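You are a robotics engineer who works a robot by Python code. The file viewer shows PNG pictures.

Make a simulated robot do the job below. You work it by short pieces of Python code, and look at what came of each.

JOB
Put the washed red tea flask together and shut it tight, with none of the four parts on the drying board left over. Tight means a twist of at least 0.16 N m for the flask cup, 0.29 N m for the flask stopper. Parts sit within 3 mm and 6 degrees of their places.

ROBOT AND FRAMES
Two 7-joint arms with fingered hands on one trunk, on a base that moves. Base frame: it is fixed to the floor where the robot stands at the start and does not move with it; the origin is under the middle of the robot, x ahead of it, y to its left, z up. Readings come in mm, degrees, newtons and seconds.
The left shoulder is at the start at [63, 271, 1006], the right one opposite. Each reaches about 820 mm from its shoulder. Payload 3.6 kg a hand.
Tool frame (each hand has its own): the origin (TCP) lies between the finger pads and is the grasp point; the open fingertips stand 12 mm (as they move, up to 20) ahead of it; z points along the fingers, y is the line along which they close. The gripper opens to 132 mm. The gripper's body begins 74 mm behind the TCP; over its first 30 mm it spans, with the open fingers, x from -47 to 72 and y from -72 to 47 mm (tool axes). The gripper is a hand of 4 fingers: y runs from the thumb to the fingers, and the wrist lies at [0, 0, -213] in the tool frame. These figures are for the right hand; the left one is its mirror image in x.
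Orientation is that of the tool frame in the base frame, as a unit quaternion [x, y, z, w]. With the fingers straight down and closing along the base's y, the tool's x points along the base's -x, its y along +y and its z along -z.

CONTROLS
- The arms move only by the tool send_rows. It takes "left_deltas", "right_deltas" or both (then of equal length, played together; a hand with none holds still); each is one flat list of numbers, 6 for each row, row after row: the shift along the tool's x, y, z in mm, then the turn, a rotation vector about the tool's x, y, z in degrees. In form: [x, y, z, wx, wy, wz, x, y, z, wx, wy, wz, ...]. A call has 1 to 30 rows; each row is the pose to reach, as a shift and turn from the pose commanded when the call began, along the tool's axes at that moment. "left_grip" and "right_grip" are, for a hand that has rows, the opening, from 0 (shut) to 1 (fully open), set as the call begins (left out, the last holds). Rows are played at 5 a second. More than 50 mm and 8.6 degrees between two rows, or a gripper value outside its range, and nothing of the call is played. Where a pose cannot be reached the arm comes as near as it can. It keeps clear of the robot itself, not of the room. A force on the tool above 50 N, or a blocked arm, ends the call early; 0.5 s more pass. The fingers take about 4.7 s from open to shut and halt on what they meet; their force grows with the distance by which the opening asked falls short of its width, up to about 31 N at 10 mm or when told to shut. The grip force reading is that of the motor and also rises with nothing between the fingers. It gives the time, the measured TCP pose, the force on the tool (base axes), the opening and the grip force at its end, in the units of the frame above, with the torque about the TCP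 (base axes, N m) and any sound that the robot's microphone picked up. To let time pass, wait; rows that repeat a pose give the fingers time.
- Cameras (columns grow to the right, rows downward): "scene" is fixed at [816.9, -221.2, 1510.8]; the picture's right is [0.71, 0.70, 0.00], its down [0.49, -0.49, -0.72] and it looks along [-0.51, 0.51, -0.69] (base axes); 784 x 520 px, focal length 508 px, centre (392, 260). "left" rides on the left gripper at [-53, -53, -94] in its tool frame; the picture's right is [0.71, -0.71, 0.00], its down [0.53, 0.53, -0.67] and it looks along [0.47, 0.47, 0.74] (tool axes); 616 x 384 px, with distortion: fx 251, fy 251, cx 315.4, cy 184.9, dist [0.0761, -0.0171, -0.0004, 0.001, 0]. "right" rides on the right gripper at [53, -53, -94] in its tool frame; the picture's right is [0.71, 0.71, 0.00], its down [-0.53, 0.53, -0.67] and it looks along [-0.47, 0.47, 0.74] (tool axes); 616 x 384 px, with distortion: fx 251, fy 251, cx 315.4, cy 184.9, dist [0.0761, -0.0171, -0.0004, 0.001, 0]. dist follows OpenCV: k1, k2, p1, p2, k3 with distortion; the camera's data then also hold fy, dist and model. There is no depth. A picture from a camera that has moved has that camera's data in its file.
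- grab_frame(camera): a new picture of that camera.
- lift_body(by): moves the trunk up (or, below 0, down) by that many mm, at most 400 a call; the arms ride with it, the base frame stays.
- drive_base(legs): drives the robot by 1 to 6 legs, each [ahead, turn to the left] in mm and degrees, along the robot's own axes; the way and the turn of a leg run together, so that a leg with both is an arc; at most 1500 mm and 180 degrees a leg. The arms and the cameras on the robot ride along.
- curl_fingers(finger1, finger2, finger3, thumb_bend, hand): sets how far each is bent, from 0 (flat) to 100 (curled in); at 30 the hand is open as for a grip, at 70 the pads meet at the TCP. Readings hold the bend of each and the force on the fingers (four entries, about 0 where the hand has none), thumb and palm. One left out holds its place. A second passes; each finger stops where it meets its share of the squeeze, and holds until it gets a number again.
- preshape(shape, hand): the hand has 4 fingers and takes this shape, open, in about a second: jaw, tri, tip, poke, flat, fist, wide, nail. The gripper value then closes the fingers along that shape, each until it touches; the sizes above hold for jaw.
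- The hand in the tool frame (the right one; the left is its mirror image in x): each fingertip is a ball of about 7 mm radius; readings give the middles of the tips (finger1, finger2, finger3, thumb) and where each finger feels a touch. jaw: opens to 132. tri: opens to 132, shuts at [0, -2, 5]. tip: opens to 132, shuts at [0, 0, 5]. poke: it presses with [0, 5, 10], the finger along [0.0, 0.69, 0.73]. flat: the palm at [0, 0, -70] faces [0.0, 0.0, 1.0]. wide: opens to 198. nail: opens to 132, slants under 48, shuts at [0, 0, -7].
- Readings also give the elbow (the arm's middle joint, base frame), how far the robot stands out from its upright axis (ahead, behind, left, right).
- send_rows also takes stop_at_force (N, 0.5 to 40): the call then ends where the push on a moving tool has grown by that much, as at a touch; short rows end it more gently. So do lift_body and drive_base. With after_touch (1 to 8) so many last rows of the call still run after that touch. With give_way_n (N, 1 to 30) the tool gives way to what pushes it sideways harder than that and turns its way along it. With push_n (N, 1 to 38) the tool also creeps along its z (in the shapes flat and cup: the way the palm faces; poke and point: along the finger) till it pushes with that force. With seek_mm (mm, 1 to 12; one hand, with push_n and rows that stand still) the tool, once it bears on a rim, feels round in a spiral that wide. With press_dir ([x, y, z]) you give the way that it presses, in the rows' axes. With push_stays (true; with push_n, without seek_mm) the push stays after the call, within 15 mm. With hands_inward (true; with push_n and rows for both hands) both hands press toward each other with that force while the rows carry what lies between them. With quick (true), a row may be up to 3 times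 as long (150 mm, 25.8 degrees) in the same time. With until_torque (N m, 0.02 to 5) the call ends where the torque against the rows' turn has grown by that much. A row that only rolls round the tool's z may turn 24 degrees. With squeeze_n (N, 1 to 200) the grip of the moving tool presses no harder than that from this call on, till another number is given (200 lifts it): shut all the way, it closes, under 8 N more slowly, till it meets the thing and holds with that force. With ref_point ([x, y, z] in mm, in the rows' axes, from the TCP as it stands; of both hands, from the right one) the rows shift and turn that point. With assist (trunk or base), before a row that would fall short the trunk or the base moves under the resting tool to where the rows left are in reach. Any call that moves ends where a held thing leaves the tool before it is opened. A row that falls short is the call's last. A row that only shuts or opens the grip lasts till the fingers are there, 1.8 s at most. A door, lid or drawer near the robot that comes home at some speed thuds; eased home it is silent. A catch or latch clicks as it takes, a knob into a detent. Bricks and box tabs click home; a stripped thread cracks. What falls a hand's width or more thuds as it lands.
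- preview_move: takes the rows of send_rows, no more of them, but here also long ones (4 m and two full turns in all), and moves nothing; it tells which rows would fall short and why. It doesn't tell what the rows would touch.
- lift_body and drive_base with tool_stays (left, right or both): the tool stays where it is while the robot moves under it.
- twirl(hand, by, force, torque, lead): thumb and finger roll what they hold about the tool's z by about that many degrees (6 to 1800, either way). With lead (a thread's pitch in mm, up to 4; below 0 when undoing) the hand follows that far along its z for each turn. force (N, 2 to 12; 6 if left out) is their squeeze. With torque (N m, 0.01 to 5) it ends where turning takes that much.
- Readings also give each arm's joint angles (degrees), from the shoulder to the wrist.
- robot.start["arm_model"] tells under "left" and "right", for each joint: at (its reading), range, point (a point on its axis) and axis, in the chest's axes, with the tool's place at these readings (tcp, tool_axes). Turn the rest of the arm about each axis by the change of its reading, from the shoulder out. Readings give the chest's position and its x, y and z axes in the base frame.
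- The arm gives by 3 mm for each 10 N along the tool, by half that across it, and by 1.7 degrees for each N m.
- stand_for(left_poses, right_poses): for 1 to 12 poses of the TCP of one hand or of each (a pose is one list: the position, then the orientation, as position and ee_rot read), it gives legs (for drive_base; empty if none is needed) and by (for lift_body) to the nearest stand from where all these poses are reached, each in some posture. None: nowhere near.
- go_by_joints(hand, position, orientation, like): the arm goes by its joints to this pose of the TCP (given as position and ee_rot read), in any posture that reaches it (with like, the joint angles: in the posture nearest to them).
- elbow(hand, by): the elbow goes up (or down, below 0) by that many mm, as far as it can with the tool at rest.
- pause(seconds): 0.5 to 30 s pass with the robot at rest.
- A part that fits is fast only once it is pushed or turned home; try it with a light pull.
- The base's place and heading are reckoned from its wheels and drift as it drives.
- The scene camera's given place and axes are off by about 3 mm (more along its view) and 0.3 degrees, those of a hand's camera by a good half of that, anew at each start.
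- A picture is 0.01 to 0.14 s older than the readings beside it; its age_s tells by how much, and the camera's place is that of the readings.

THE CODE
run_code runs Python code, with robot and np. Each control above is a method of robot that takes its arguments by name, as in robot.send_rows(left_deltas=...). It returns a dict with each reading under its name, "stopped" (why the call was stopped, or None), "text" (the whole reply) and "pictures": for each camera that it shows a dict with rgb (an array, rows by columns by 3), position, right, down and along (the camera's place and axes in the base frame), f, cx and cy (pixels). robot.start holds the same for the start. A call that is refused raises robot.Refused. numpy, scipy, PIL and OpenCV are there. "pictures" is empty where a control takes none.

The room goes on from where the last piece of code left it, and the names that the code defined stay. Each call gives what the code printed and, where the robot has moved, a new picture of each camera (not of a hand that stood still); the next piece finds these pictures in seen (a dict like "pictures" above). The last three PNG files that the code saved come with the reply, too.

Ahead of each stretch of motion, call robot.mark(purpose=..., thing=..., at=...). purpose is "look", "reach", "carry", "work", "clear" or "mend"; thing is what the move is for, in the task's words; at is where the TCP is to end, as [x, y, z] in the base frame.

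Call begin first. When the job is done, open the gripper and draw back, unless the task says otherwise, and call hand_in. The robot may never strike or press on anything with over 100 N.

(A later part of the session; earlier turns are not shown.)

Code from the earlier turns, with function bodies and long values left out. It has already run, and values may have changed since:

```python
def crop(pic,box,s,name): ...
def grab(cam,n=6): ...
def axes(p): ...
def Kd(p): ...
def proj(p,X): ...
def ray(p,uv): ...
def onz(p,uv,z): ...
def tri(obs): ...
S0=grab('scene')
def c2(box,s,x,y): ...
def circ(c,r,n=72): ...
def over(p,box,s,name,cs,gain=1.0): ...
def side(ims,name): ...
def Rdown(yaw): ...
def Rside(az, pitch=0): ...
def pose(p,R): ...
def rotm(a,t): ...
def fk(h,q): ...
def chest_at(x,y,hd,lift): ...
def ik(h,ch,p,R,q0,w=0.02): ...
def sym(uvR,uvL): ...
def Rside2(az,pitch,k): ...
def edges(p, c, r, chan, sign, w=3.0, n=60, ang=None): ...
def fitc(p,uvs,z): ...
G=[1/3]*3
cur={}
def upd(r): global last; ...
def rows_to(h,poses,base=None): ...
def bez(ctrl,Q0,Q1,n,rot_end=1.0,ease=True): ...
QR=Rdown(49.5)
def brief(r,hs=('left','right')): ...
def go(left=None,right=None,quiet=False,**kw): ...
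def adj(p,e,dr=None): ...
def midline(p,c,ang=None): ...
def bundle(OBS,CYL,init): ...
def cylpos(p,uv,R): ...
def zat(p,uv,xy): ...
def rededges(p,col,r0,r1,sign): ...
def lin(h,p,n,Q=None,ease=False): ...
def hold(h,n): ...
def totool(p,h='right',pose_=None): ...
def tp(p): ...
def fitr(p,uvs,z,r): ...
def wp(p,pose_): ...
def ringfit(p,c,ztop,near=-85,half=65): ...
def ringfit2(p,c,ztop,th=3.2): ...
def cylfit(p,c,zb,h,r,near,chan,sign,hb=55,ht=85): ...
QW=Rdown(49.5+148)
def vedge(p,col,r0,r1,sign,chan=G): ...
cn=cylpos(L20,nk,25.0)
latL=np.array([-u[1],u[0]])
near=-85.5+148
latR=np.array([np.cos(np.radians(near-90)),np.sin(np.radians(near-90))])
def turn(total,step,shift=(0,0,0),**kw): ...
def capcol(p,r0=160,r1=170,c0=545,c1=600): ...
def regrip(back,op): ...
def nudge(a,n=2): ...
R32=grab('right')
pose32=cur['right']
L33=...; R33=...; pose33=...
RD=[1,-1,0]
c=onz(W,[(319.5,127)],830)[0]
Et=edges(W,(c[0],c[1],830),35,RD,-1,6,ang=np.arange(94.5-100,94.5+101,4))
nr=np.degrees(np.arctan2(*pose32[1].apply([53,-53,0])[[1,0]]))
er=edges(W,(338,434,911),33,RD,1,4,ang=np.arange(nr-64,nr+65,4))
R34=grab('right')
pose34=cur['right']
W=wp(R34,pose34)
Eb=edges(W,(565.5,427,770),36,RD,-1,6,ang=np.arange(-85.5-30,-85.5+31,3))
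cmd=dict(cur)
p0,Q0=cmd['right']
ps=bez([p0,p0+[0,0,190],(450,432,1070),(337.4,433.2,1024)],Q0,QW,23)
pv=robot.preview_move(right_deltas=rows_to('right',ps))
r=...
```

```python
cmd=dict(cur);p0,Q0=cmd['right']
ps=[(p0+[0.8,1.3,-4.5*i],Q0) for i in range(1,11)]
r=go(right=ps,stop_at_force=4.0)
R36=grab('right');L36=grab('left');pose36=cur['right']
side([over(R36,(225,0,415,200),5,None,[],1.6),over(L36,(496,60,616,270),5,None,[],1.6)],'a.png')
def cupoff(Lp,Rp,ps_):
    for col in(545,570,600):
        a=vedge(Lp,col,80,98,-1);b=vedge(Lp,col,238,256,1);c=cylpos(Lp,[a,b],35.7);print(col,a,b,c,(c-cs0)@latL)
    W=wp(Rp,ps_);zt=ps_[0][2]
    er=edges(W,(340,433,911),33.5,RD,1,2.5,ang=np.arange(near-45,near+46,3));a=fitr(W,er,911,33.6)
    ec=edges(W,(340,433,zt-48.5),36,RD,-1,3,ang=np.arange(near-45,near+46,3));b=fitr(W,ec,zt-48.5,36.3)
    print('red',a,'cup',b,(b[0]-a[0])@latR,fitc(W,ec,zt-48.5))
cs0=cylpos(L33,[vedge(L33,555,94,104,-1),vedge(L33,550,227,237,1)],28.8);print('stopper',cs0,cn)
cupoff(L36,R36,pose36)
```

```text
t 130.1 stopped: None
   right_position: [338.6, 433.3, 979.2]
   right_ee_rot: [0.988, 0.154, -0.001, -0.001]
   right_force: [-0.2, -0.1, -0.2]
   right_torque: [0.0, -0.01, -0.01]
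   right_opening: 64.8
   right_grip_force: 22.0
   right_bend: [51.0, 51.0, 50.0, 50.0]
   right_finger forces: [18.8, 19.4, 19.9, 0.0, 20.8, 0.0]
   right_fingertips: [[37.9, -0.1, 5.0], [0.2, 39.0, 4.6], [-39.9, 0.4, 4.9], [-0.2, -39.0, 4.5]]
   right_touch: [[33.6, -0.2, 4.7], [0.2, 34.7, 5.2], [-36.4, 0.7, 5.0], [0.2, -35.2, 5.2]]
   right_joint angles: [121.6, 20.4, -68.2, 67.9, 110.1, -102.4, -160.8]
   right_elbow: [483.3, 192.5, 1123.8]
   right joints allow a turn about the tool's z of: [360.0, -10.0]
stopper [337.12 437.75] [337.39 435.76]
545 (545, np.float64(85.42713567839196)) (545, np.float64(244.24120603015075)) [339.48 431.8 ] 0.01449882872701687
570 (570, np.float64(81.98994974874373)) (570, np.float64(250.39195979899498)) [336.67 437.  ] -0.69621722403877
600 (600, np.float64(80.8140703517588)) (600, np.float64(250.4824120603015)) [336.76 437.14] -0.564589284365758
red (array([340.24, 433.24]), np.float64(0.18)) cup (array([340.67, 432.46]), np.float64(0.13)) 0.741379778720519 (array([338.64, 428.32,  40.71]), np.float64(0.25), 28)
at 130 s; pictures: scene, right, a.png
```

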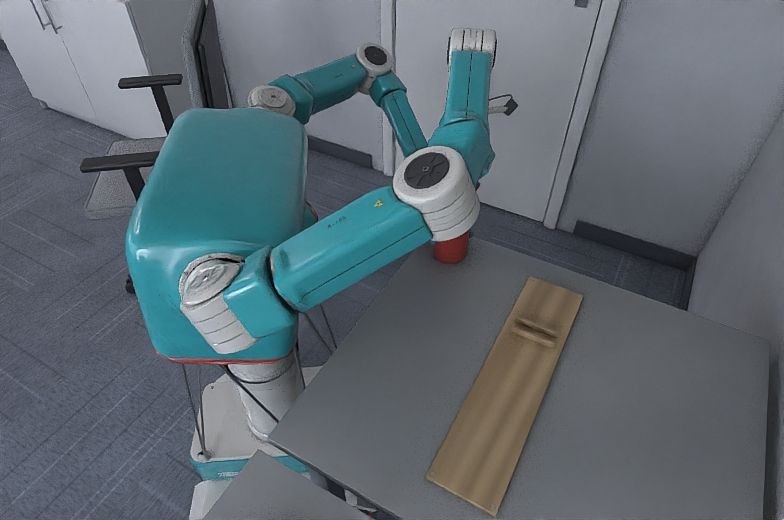

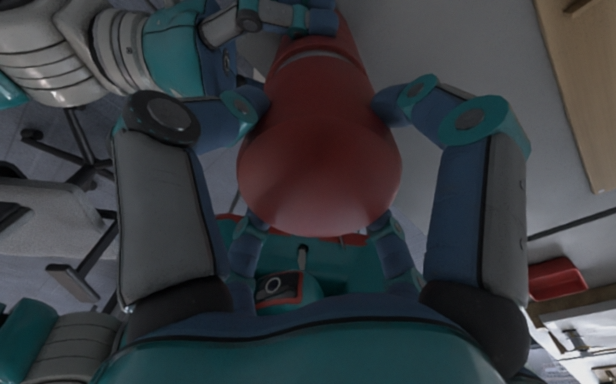

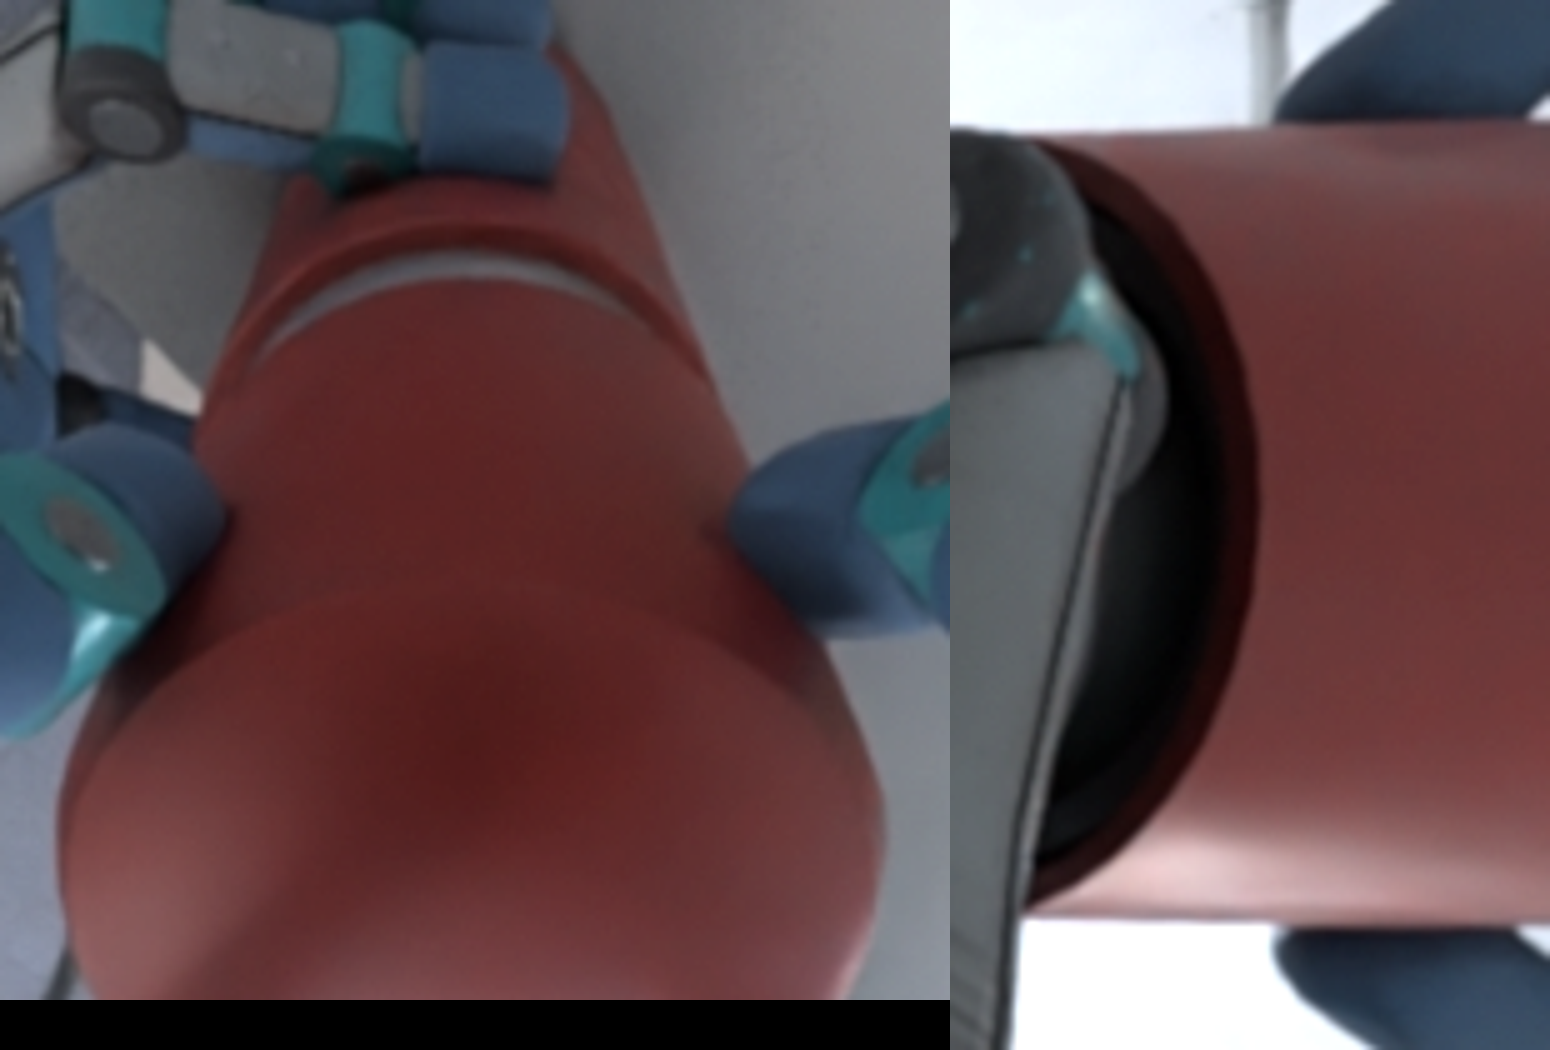

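```python
cmd=dict(cur);p0,Q0=cmd['right']
ps=[(p0+[0,0.9,-1.3*i],Q0) for i in range(1,18)]
r=go(right=ps,stop_at_force=5.0);print(r['left_force'],r['left_torque'])
R37=grab('right');L37=grab('left');pose37=cur['right']
side([over(R37,(225,0,415,200),5,None,[],1.6),over(L37,(496,60,616,270),5,None,[],1.6)],'a.png')
for col in(570,600):
    a=vedge(L37,col,78,98,-1);b=vedge(L37,col,238,256,1);c=cylpos(L37,[a,b],35.7);print(col,a,b,c,(c-cs0)@latL)
```

```text
t 133.4 stopped: stopped in row 14 (right hand): the force on the tool changed by as much as was asked; the commanded pose now lies on the row's line, as far along as the tool got
   right_position: [338.4, 435.0, 966.0]
   right_ee_rot: [0.988, 0.154, -0.001, -0.002]
   right_force: [-1.5, -0.5, 1.3]
   right_torque: [0.02, -0.01, -0.02]
   right_opening: 65.0
   right_grip_force: 21.9
   right_bend: [51.0, 51.0, 50.0, 50.0]
   right_finger forces: [18.7, 19.9, 20.6, 0.0, 22.2, 0.0]
   right_fingertips: [[37.9, -0.1, 5.0], [0.2, 39.0, 4.6], [-39.9, 0.4, 4.9], [0.5, -38.4, 3.9]]
   right_touch: [[34.0, 0.3, 5.2], [-1.0, 36.0, 5.2], [-36.0, 0.2, 4.9], [0.7, -35.6, 4.8]]
   right_joint angles: [120.1, 20.3, -68.3, 69.4, 109.0, -101.2, -160.1]
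   right_elbow: [490.7, 193.8, 1117.4]
   right joints allow a turn about the tool's z of: [360.0, -10.0]
   stopped in row 14 (right hand): the force on the tool changed by as much as was asked; the commanded pose now lies on the row's line, as far along as the tool got
[1.3, 0.2, 2.7] [-0.07, 0.03, 0.01]
570 (570, np.float64(78.0)) (570, np.float64(250.30150753768845)) [336.85 439.61] 0.42340134220460623
600 (600, np.float64(82.92462311557789)) (600, np.float64(245.32663316582915)) [339.48 433.07] 0.4845518445577988
at 133 s; pictures: scene, right, a.png
```

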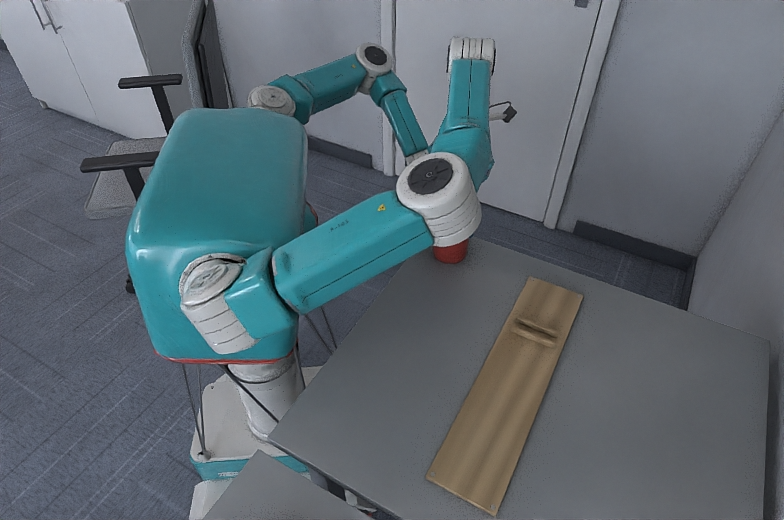

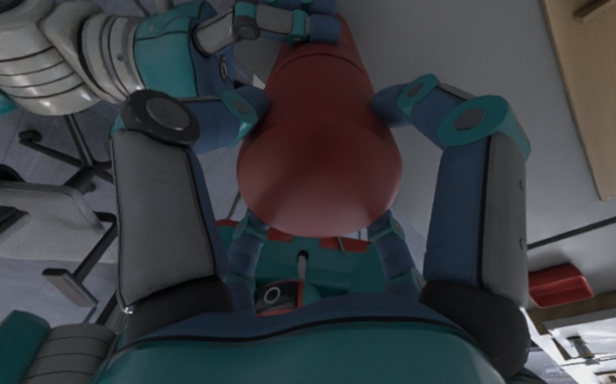

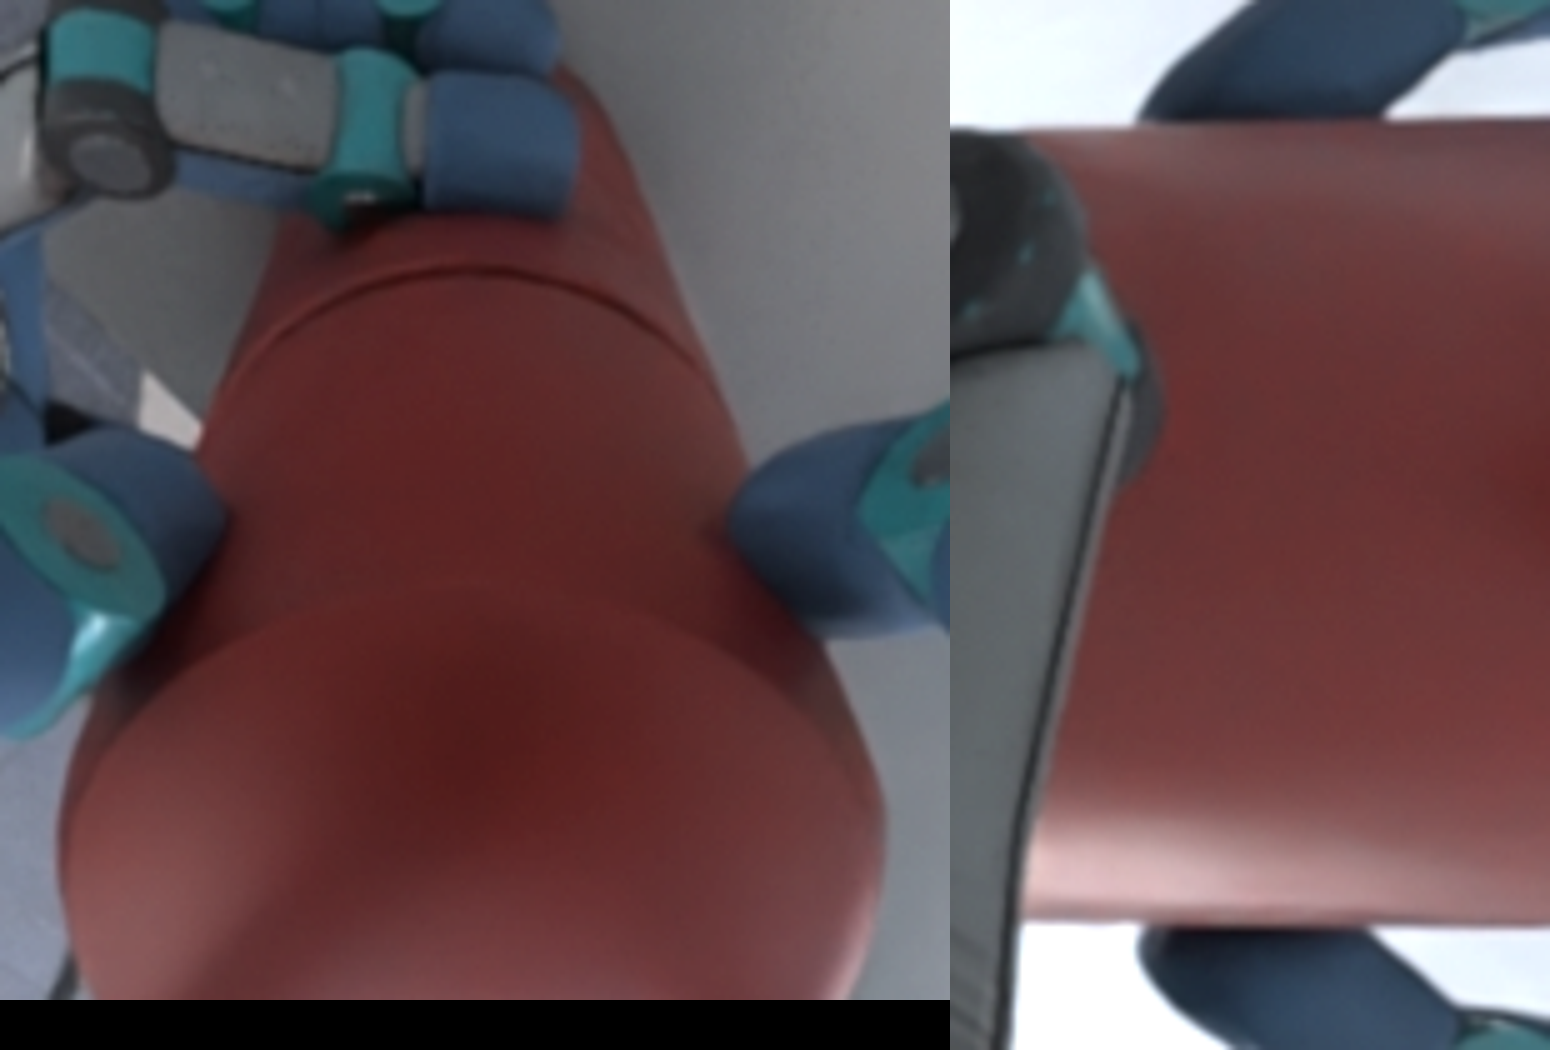

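```python
robot.mark(purpose='work',thing='flask cup',at=[338,434,961])
r=turn(180,6,shift=(-0.3,-0.4,0),push_n=4,until_torque=0.10)
R38=grab('right');L38=grab('left');pose38=cur['right']
side([over(R38,(225,0,415,200),5,None,[],1.6),over(L38,(496,60,616,270),5,None,[],1.6)],'a.png')
```

```text
t 139.9 stopped: None
   right_position: [337.9, 433.2, 963.9]
   right_ee_rot: [-0.157, 0.988, 0.001, -0.001]
   right_force: [-1.2, -1.8, 3.8]
   right_torque: [-0.17, -0.02, 0.02]
   right_opening: 64.9
   right_grip_force: 21.7
   right_bend: [51.0, 51.0, 50.0, 50.0]
   right_finger forces: [19.6, 19.6, 20.7, 0.0, 23.0, 0.0]
   right_fingertips: [[37.9, -0.1, 5.0], [0.2, 39.0, 4.6], [-39.1, 0.4, 5.4], [0.5, -38.4, 3.9]]
   right_touch: [[35.9, 0.1, 5.6], [-0.4, 35.9, 5.3], [-36.6, -0.2, 5.2], [0.3, -35.1, 4.1]]
   right_joint angles: [125.9, 22.2, -78.8, 70.0, 118.0, -94.5, 17.2]
   right_elbow: [482.4, 184.0, 1140.2]
   right joints allow a turn about the tool's z of: [180.0, -190.0]
left [1.8, 1.4, 1.3] [-0.04, -0.01, -0.06] [336.6, 434.5, 846.3] turned [ -0.03   0.18 179.66]
at 140 s; pictures: scene, right, a.png
```

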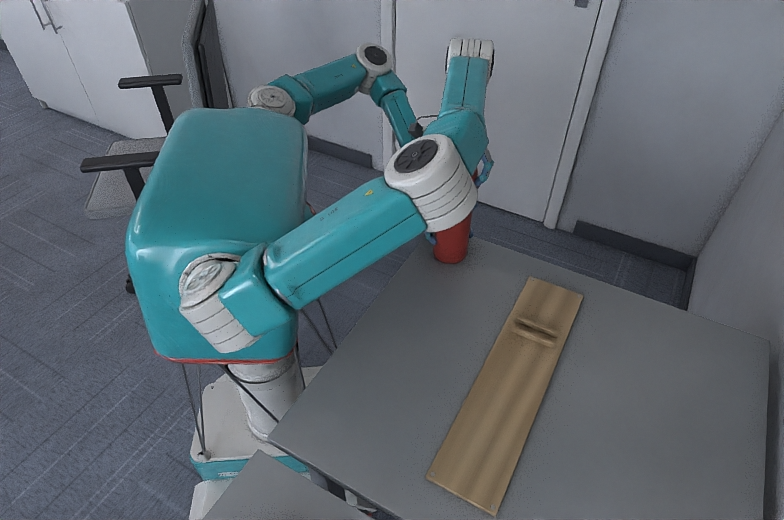

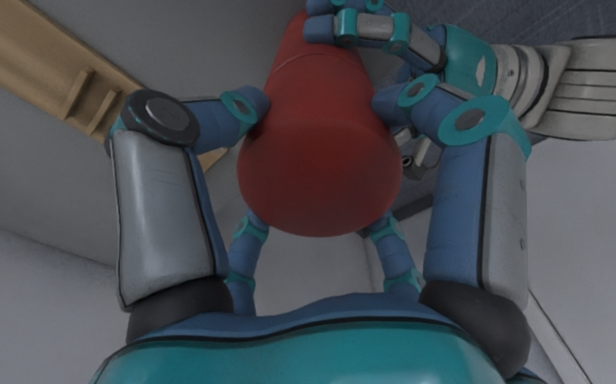

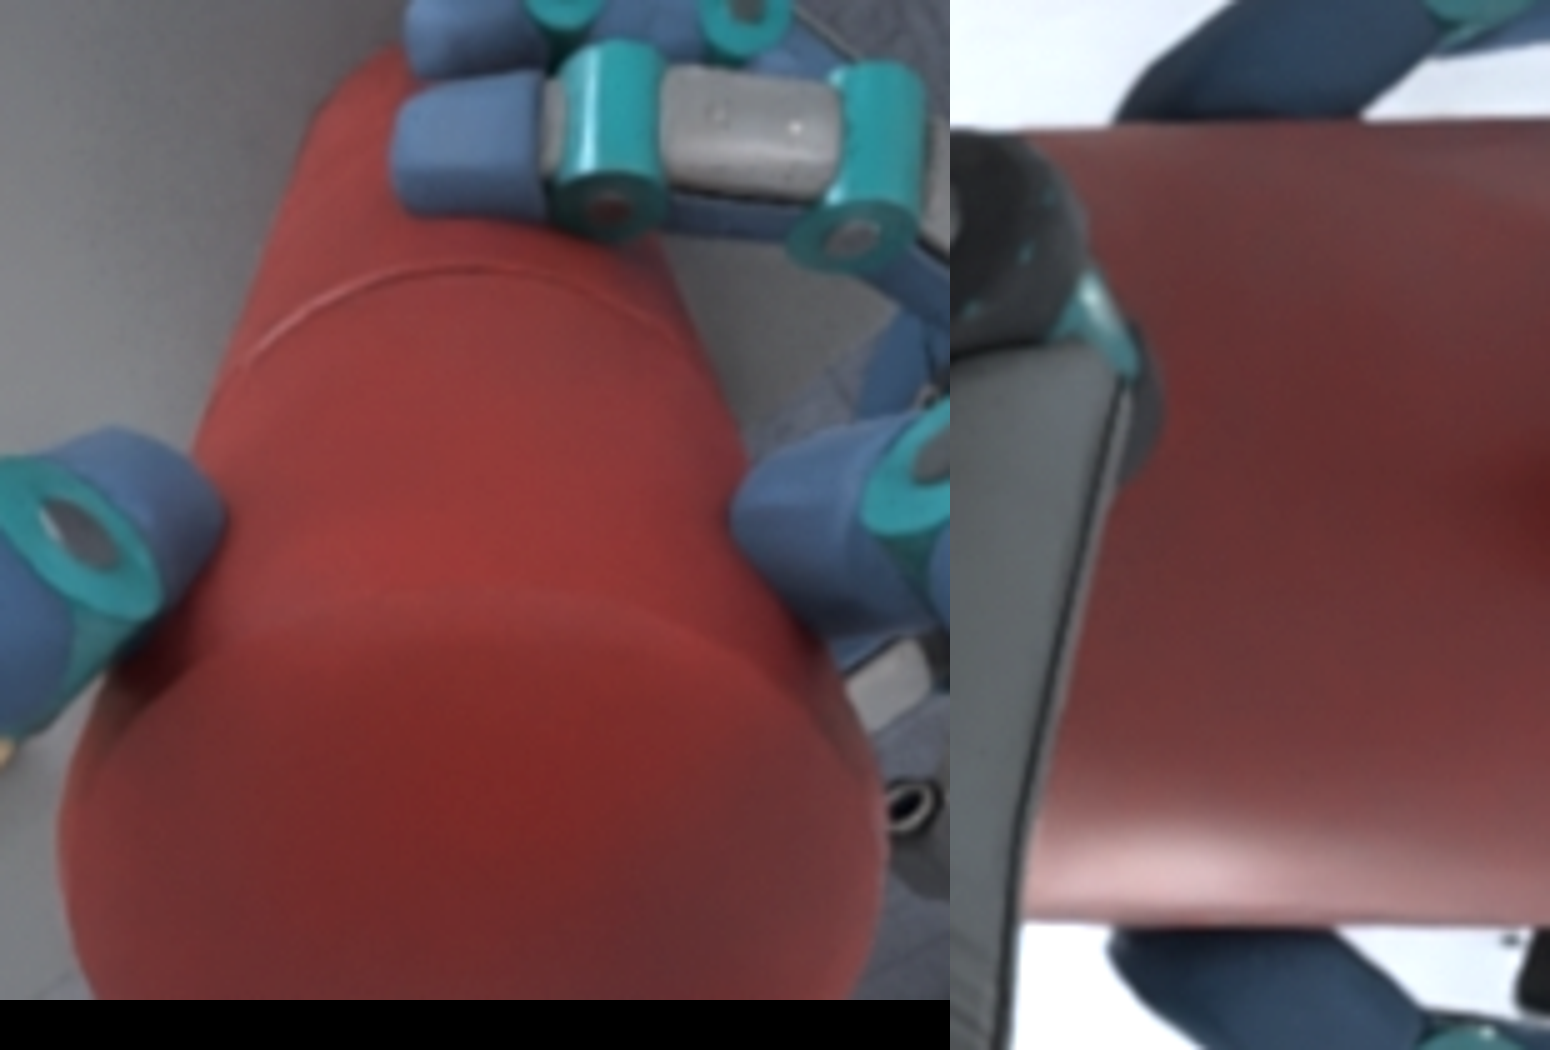

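```python
r=turn(150,5,shift=(-0.2,-0.2,0),push_n=4,until_torque=0.09)
R39=grab('right');L39=grab('left');S39=grab('scene');pose39=cur['right']
side([over(R39,(225,0,415,200),4,None,[],1.6),over(S39,(420,155,500,235),10,None,[],1.4)],'a.png')
```

```text
t 146.4 stopped: None
   right_position: [338.1, 433.9, 962.0]
   right_ee_rot: [0.915, 0.405, 0.0, -0.003]
   right_force: [-0.3, -0.6, 3.2]
   right_torque: [-0.01, -0.03, 0.06]
   right_opening: 65.4
   right_grip_force: 22.0
   right_bend: [51.0, 51.0, 50.0, 49.0]
   right_finger forces: [18.4, 20.4, 21.2, 0.0, 22.9, 0.0]
   right_fingertips: [[37.9, -0.1, 5.0], [0.2, 39.0, 4.6], [-39.1, 0.4, 5.4], [0.5, -38.4, 3.9]]
   right_touch: [[35.0, -0.1, 5.3], [0.1, 35.9, 5.6], [-35.6, 0.1, 4.3], [-0.7, -35.0, 4.0]]
   right_joint angles: [134.9, 22.9, -94.2, 70.2, 131.4, -85.6, 161.6]
   right_elbow: [460.8, 170.3, 1178.0]
   right joints allow a turn about the tool's z of: [30.0, -340.0]
left [1.5, -0.6, 1.5] [0.0, -0.06, -0.07] [336.6, 434.2, 846.3] turned [ -0.15   0.26 150.31]
at 146 s; pictures: scene, right, a.png
```

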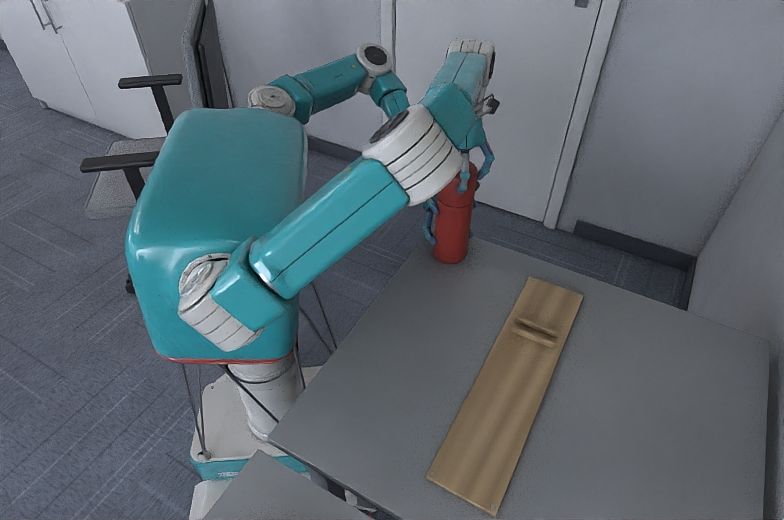

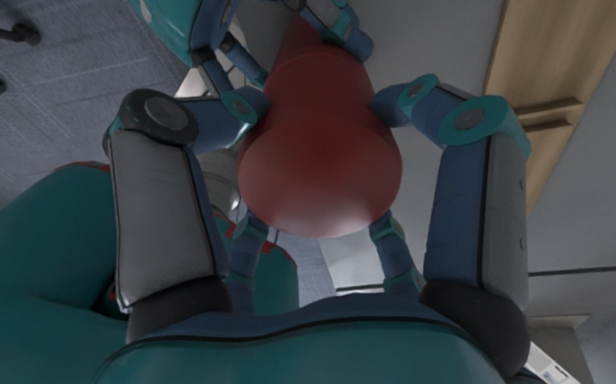

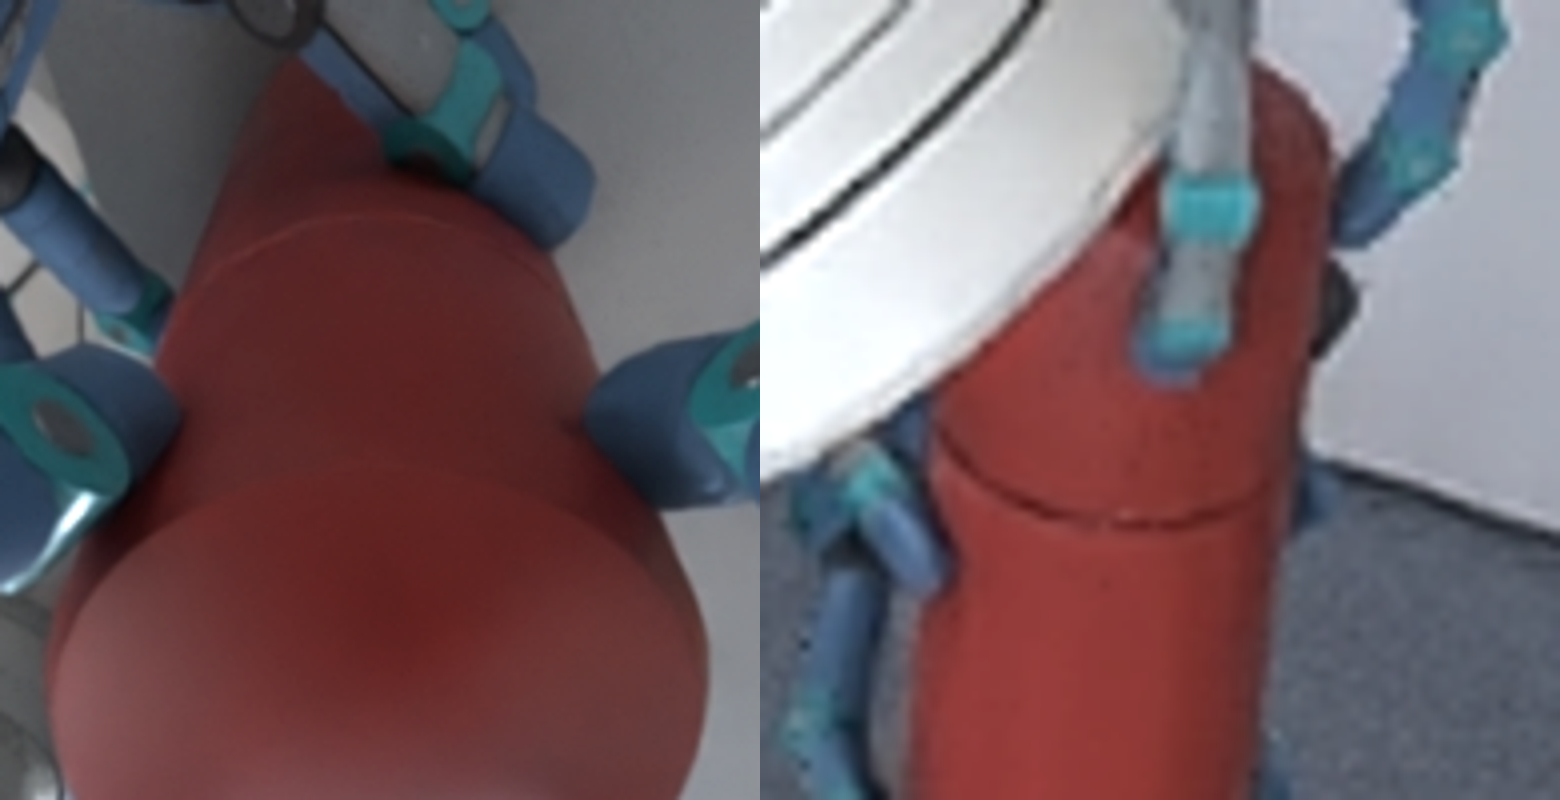

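```python
r=regrip(262,0.62)
r=turn(150,5,shift=(0,0,0),push_n=4,until_torque=0.09)
R40=grab('right');L40=grab('left');S40=grab('scene');pose40=cur['right']
side([over(R40,(225,0,415,200),4,None,[],1.6),over(L40,(496,60,616,270),4,None,[],1.6)],'a.png')
```

```text
opened 80.9 [0.0, 0.0, 0.1, 0.0, 0.0, 0.0] None
None [338.1, 433.8, 960.7] [116.2, 18.7, -62.8, 70.2, 103.5, -104.7, -90.5]
t 152.7 stopped: None
   right_position: [337.8, 433.8, 960.3]
   right_ee_rot: [0.905, -0.424, -0.001, -0.001]
   right_force: [0.0, 0.2, 0.4]
   right_mean force: [0.03, 0.23, 0.0]
   right_torque: [-0.05, -0.03, 0.02]
   right_opening: 65.1
   right_grip_force: 21.6
   right_bend: [51.0, 50.0, 51.0, 50.0]
   right_finger forces: [19.0, 19.0, 19.2, 0.0, 20.0, 0.1]
   right_fingertips: [[39.6, -0.3, 5.2], [0.3, 40.5, 4.9], [-39.3, -0.1, 5.0], [-0.2, -39.1, 4.5]]
   right_touch: [[36.2, 0.1, 5.1], [0.0, 36.5, 5.3], [-35.9, -0.4, 4.8], [0.4, -35.2, 5.0]]
   right_joint angles: [116.2, 18.7, -62.8, 70.1, 103.6, -104.7, -90.5]
   right_elbow: [490.6, 199.9, 1096.6]
   right joints allow a turn about the tool's z of: [290.0, -80.0]
[0.5, 0.7, 1.8] [0.0, -0.07, -0.01]
t 159.2 stopped: None
   right_position: [337.0, 433.7, 958.8]
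   right_ee_rot: [0.176, 0.984, 0.0, 0.0]
   right_force: [-0.5, -2.0, 3.3]
   right_torque: [-0.02, -0.04, 0.03]
   right_opening: 65.1
   right_grip_force: 22.0
   right_bend: [51.0, 50.0, 51.0, 50.0]
   right_finger forces: [19.1, 18.9, 19.6, 0.0, 21.4, 0.0]
   right_fingertips: [[39.6, -0.3, 5.2], [-0.9, 38.7, 4.1], [-39.3, -0.1, 5.0], [-0.2, -39.1, 4.5]]
   right_touch: [[35.6, 0.3, 5.0], [0.3, 36.2, 4.9], [-34.8, 0.2, 4.9], [-0.1, -35.2, 5.3]]
   right_joint angles: [119.5, 20.3, -69.0, 70.4, 108.9, -100.4, 58.5]
   right_elbow: [489.2, 190.7, 1111.7]
   right joints allow a turn about the tool's z of: [140.0, -230.0]
left [0.5, 3.4, 1.8] [-0.02, -0.07, -0.04] [336.3, 434.7, 846.3] turned [  0.18   0.13 150.07]
at 159 s; pictures: scene, right, a.png
```

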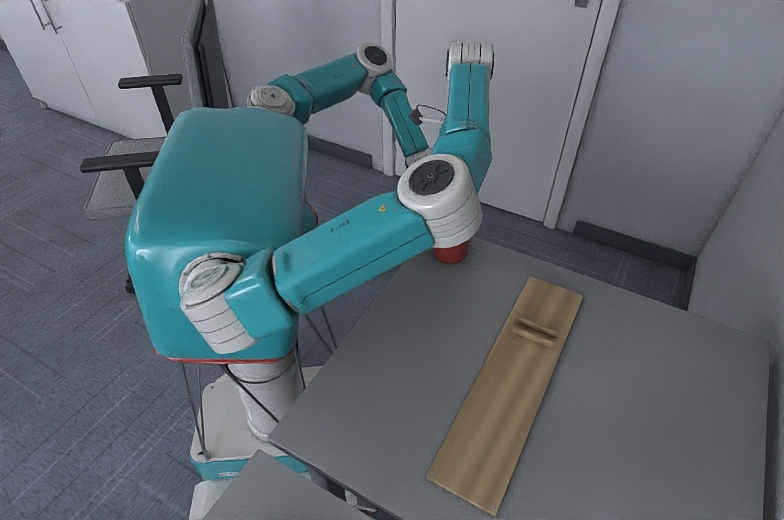

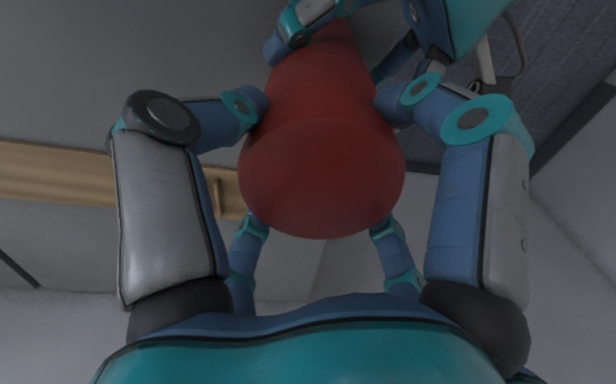

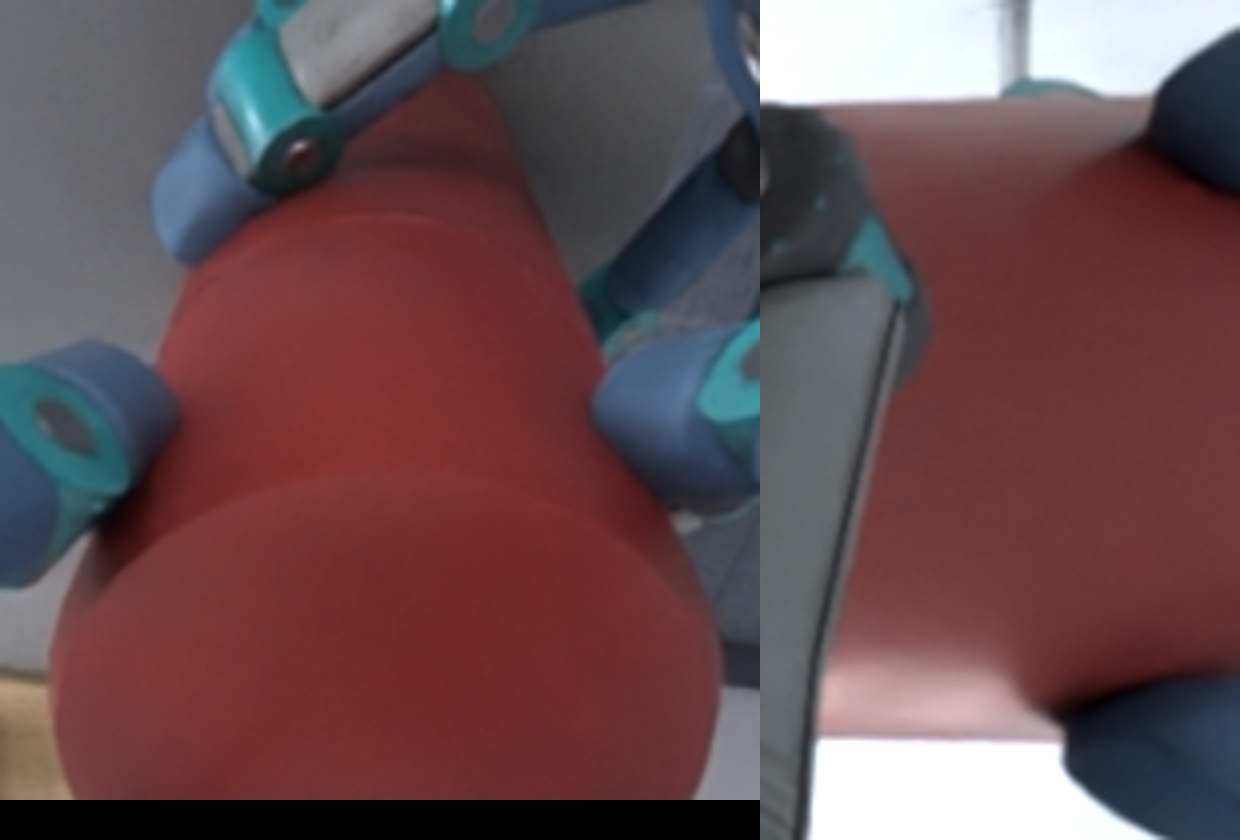

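```python
r=turn(112,4,shift=(-0.1,-0.4,0),push_n=4,until_torque=0.09)
R41=grab('right');L41=grab('left');S41=grab('scene');pose41=cur['right']
```

```text
t 162.1 stopped: stopped in row 12 (right hand): the torque grew by the amount asked; the commanded pose is now the measured one
   right_position: [337.6, 433.5, 958.4]
   right_ee_rot: [0.52, 0.854, 0.001, 0.0]
   right_force: [1.0, -1.7, 1.1]
   right_torque: [-0.02, -0.02, -0.12]
   right_opening: 65.1
   right_grip_force: 22.3
   right_bend: [51.0, 50.0, 51.0, 50.0]
   right_finger forces: [18.8, 19.2, 19.9, 0.0, 20.5, 0.1]
   right_fingertips: [[39.6, -0.3, 5.2], [0.1, 40.4, 5.5], [-39.3, -0.1, 5.0], [-0.2, -39.1, 4.5]]
   right_touch: [[36.3, 0.0, 5.0], [0.3, 35.2, 6.1], [-36.2, 0.0, 4.6], [0.0, -35.4, 4.4]]
   right_joint angles: [120.9, 20.8, -71.5, 70.6, 111.0, -98.7, 100.3]
   right_elbow: [485.9, 191.0, 1118.2]
   right joints allow a turn about the tool's z of: [100.0, -270.0]
   stopped in row 12 (right hand): the torque grew by the amount asked; the commanded pose is now the measured one
left [-0.6, 0.9, 1.5] [0.01, -0.05, 0.05] [336.2, 434.6, 846.2] turned [-0.12  0.02 42.39]
at 162 s; pictures: scene, right
```

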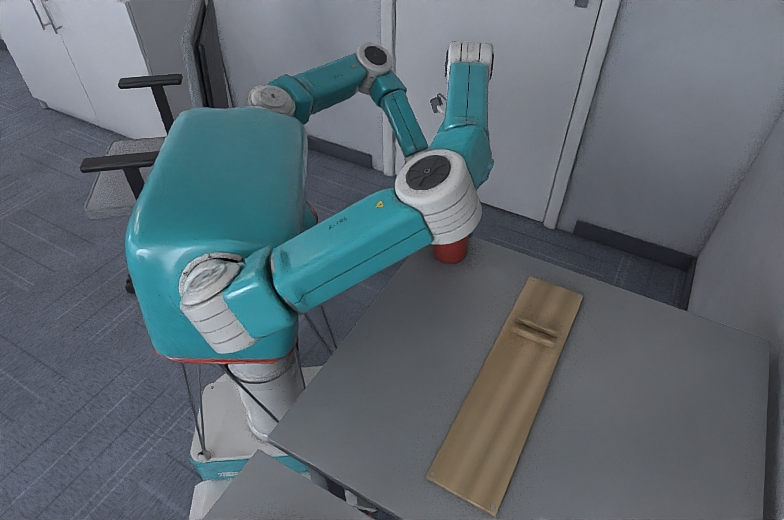

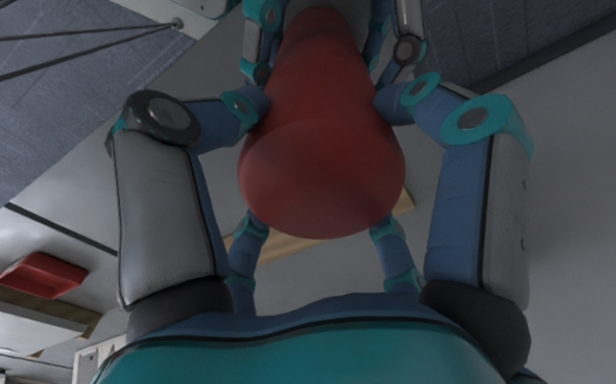

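```python
r=nudge(2.2,3)
for i in range(7):
    t=(r['right_torque'][2]-r['left_torque'][2])/2
    if t>0.235: break
    r=nudge(1.0,1)
```

```text
2.2 R [0.02, -0.01, 0.16] L [-0.02, -0.06, -0.1] F [-0.2, -2.2, 1.7] j7 101.9 None []
1.0 R [-0.09, 0.08, 0.19] L [-0.08, -0.03, -0.17] F [-0.9, -1.9, 1.0] j7 102.8 None []
1.0 R [-0.05, -0.01, 0.2] L [-0.01, -0.06, -0.2] F [-0.6, -0.8, 1.3] j7 103.6 None []
1.0 R [-0.01, 0.0, 0.23] L [-0.07, -0.03, -0.23] F [-1.0, -2.0, 0.7] j7 104.6 None []
1.0 R [-0.02, 0.04, 0.21] L [0.0, -0.06, -0.21] F [-1.1, -0.1, 1.3] j7 105.8 None []
1.0 R [0.03, -0.01, 0.27] L [-0.01, -0.11, -0.18] F [0.6, -1.4, 2.1] j7 106.9 None []
1.0 R [-0.03, 0.03, 0.22] L [0.04, -0.1, -0.26] F [0.3, 0.4, 1.6] j7 107.5 None []
at 167 s; pictures: scene, right
```

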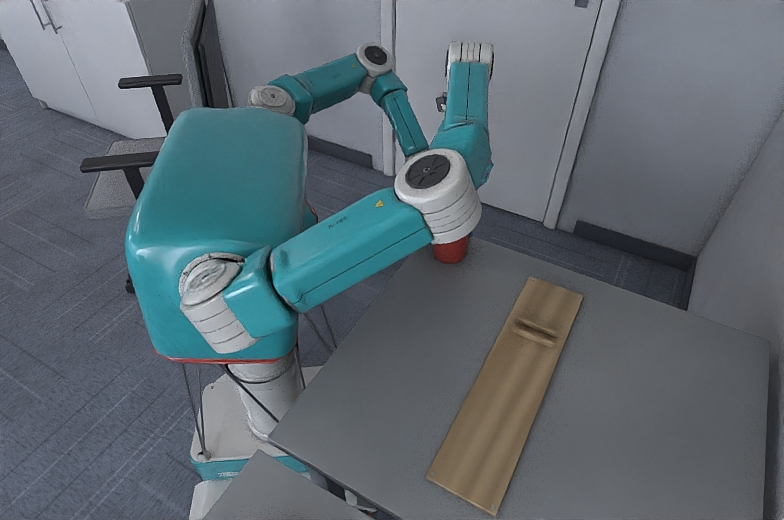

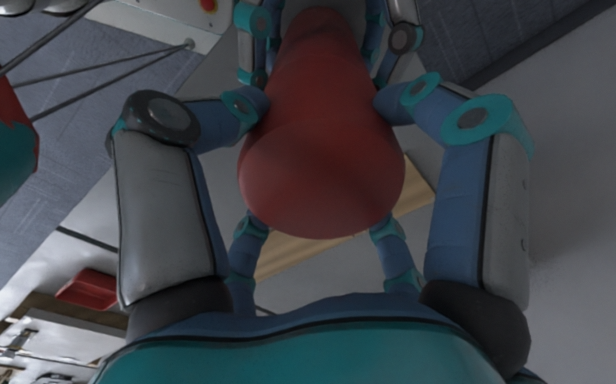

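```python
cmd=dict(cur);p0,Q0=cmd['right']
robot.mark(purpose='clear',thing='flask cup',at=[float(v) for v in p0+[0,0,55]])
r=go(right=[(p0,Q0),(p0,Q0),(p0+[0,0,2],Q0),(p0+[0,0,12],Q0),(p0+[0,0,32],Q0),(p0+[0,0,55],Q0)],right_grip=0.8,quiet=True);print(r['stopped'],r['right_opening'],r['right_position'],r['right_finger forces'],r['left_force'],r['left_torque'])
assert r['stopped'] is None
cmd=dict(cur);p0,Q0=cmd['right'];pl,Ql=cmd['left']
endR=np.array([480,300,1030.]);endL=pl-Ql.apply([0,0,110])
psR=bez([p0,p0+[30,-30,20],endR],Q0,Q0,15)
psL=[(pl,Ql)]*8+bez([pl,endL],Ql,Ql,7)
pv=robot.preview_move(left_deltas=rows_to('left',psL),right_deltas=rows_to('right',psR));print(pv['text'])
if 'short' not in pv['text']:
    robot.mark(purpose='clear',thing='red tea flask',at=[float(v) for v in endL])
    r=go(psL,psR,left_grip=1.0,right_grip=1.0)
    S42=grab('scene');L42=grab('left')
    side([over(S0,(410,145,500,280),6,None,[],1.4),over(S42,(410,145,500,280),6,None,[],1.4)],'a.png')
    over(L42,(150,0,616,170),3,'b.png',[],1.6)
```

```text
None 104.3 [337.9, 434.5, 1012.6] [0.0, 0.0, 0.0, 0.0, 0.0, 0.0] [-1.3, -0.2, 2.7] [0.01, -0.04, -0.03]
every row is in reach
left fingertips at the last pose, as now bent (base frame): [[266.0, 520.0, 807.0], [227.0, 455.0, 806.0], [227.0, 455.0, 884.0], [266.0, 521.0, 882.0]]
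right fingertips at the last pose, as now bent (base frame): [[458.0, 353.0, 1025.0], [534.0, 317.0, 1025.0], [498.0, 242.0, 1023.0], [422.0, 278.0, 1024.0]]
t 173.8 stopped: None
   left_position: [241.6, 491.4, 844.4]
   left_ee_rot: [0.558, -0.429, 0.704, -0.088]
   left_force: [-0.4, -1.1, -0.9]
   left_torque: [0.03, 0.01, 0.02]
   left_opening: 131.9
   left_grip_force: 0.0
   left_bend: [30.0, 30.0, 30.0, 30.0]
   left_finger forces: [0.0, 0.0, 0.1, 0.0, 0.0, 0.1]
   left_fingertips: [[-73.5, -0.8, 5.2], [-0.3, 72.5, 4.8], [72.2, 0.1, 4.8], [-0.5, -73.4, 5.8]]
   left_joint angles: [82.6, 82.9, -105.3, 118.8, 42.3, 43.4, -105.2]
   left_elbow: [-173.2, 590.5, 1018.8]
   right_position: [479.0, 298.6, 1031.0]
   right_ee_rot: [0.575, 0.818, -0.001, 0.0]
   right_force: [0.6, 0.1, 0.0]
   right_torque: [-0.01, -0.04, -0.02]
   right_opening: 132.0
   right_grip_force: 0.0
   right_bend: [30.0, 30.0, 30.0, 30.0]
   right_finger forces: [0.0, 0.0, 0.0, 0.0, 0.1, 0.0]
   right_fingertips: [[73.2, -0.2, 5.0], [-0.3, 72.8, 5.3], [-72.2, -0.1, 6.1], [-0.2, -71.7, 4.9]]
   right_joint angles: [122.4, 55.1, -72.2, 93.5, 121.4, -104.3, 100.2]
   right_elbow: [592.7, 44.4, 1157.4]
   left joints allow a turn about the tool's z of: [160.0, -290.0]
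   right joints allow a turn about the tool's z of: [80.0, -270.0]
at 174 s; pictures: scene, right, left, a.png, b.png
```

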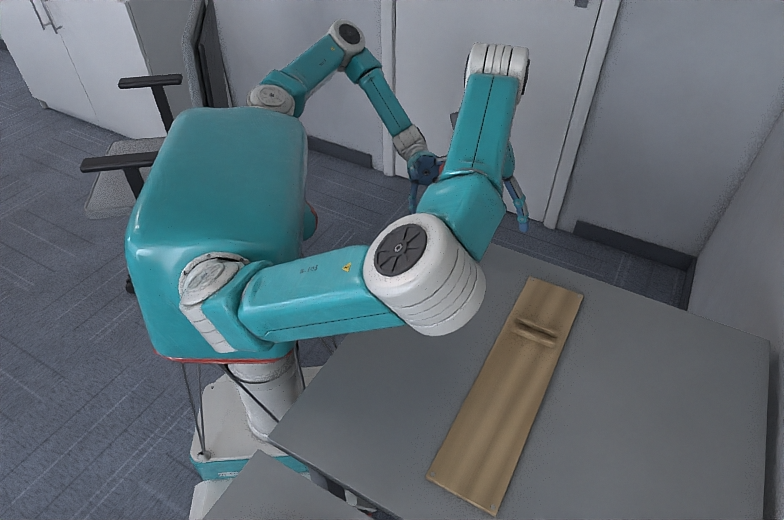

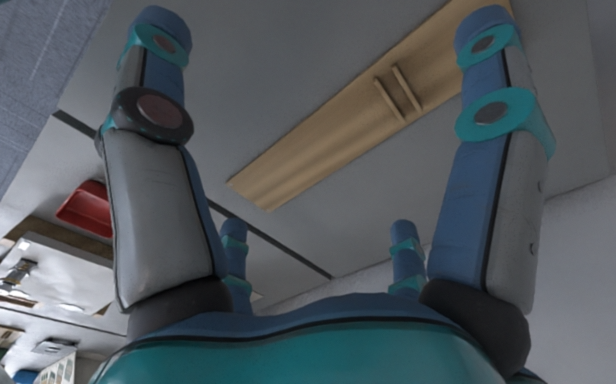

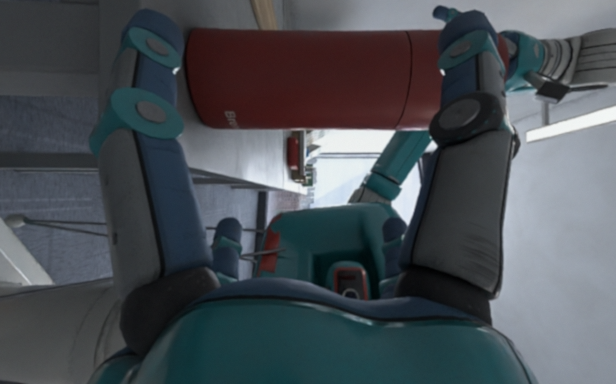

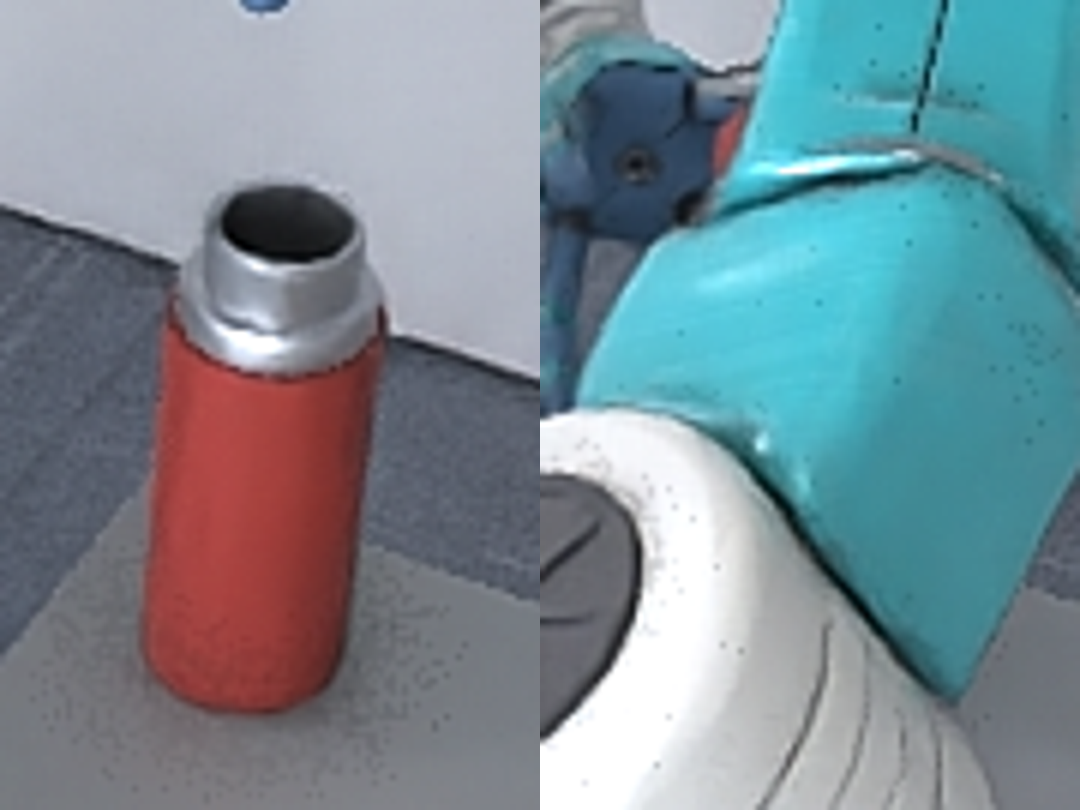

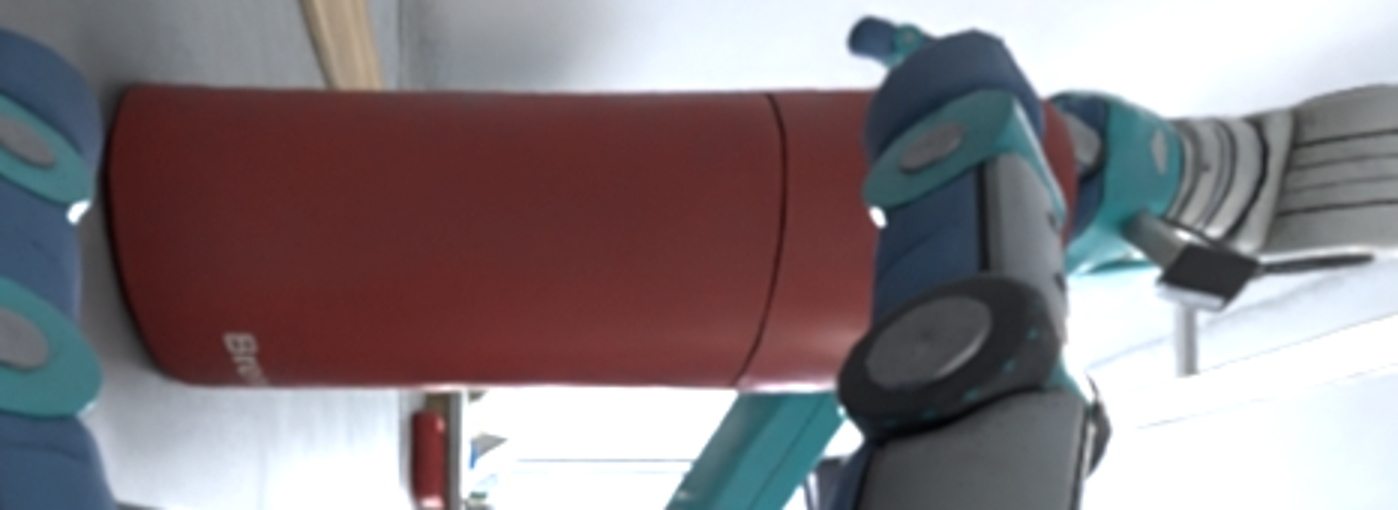

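Request:
hand_in()

```text
Handed in.
```

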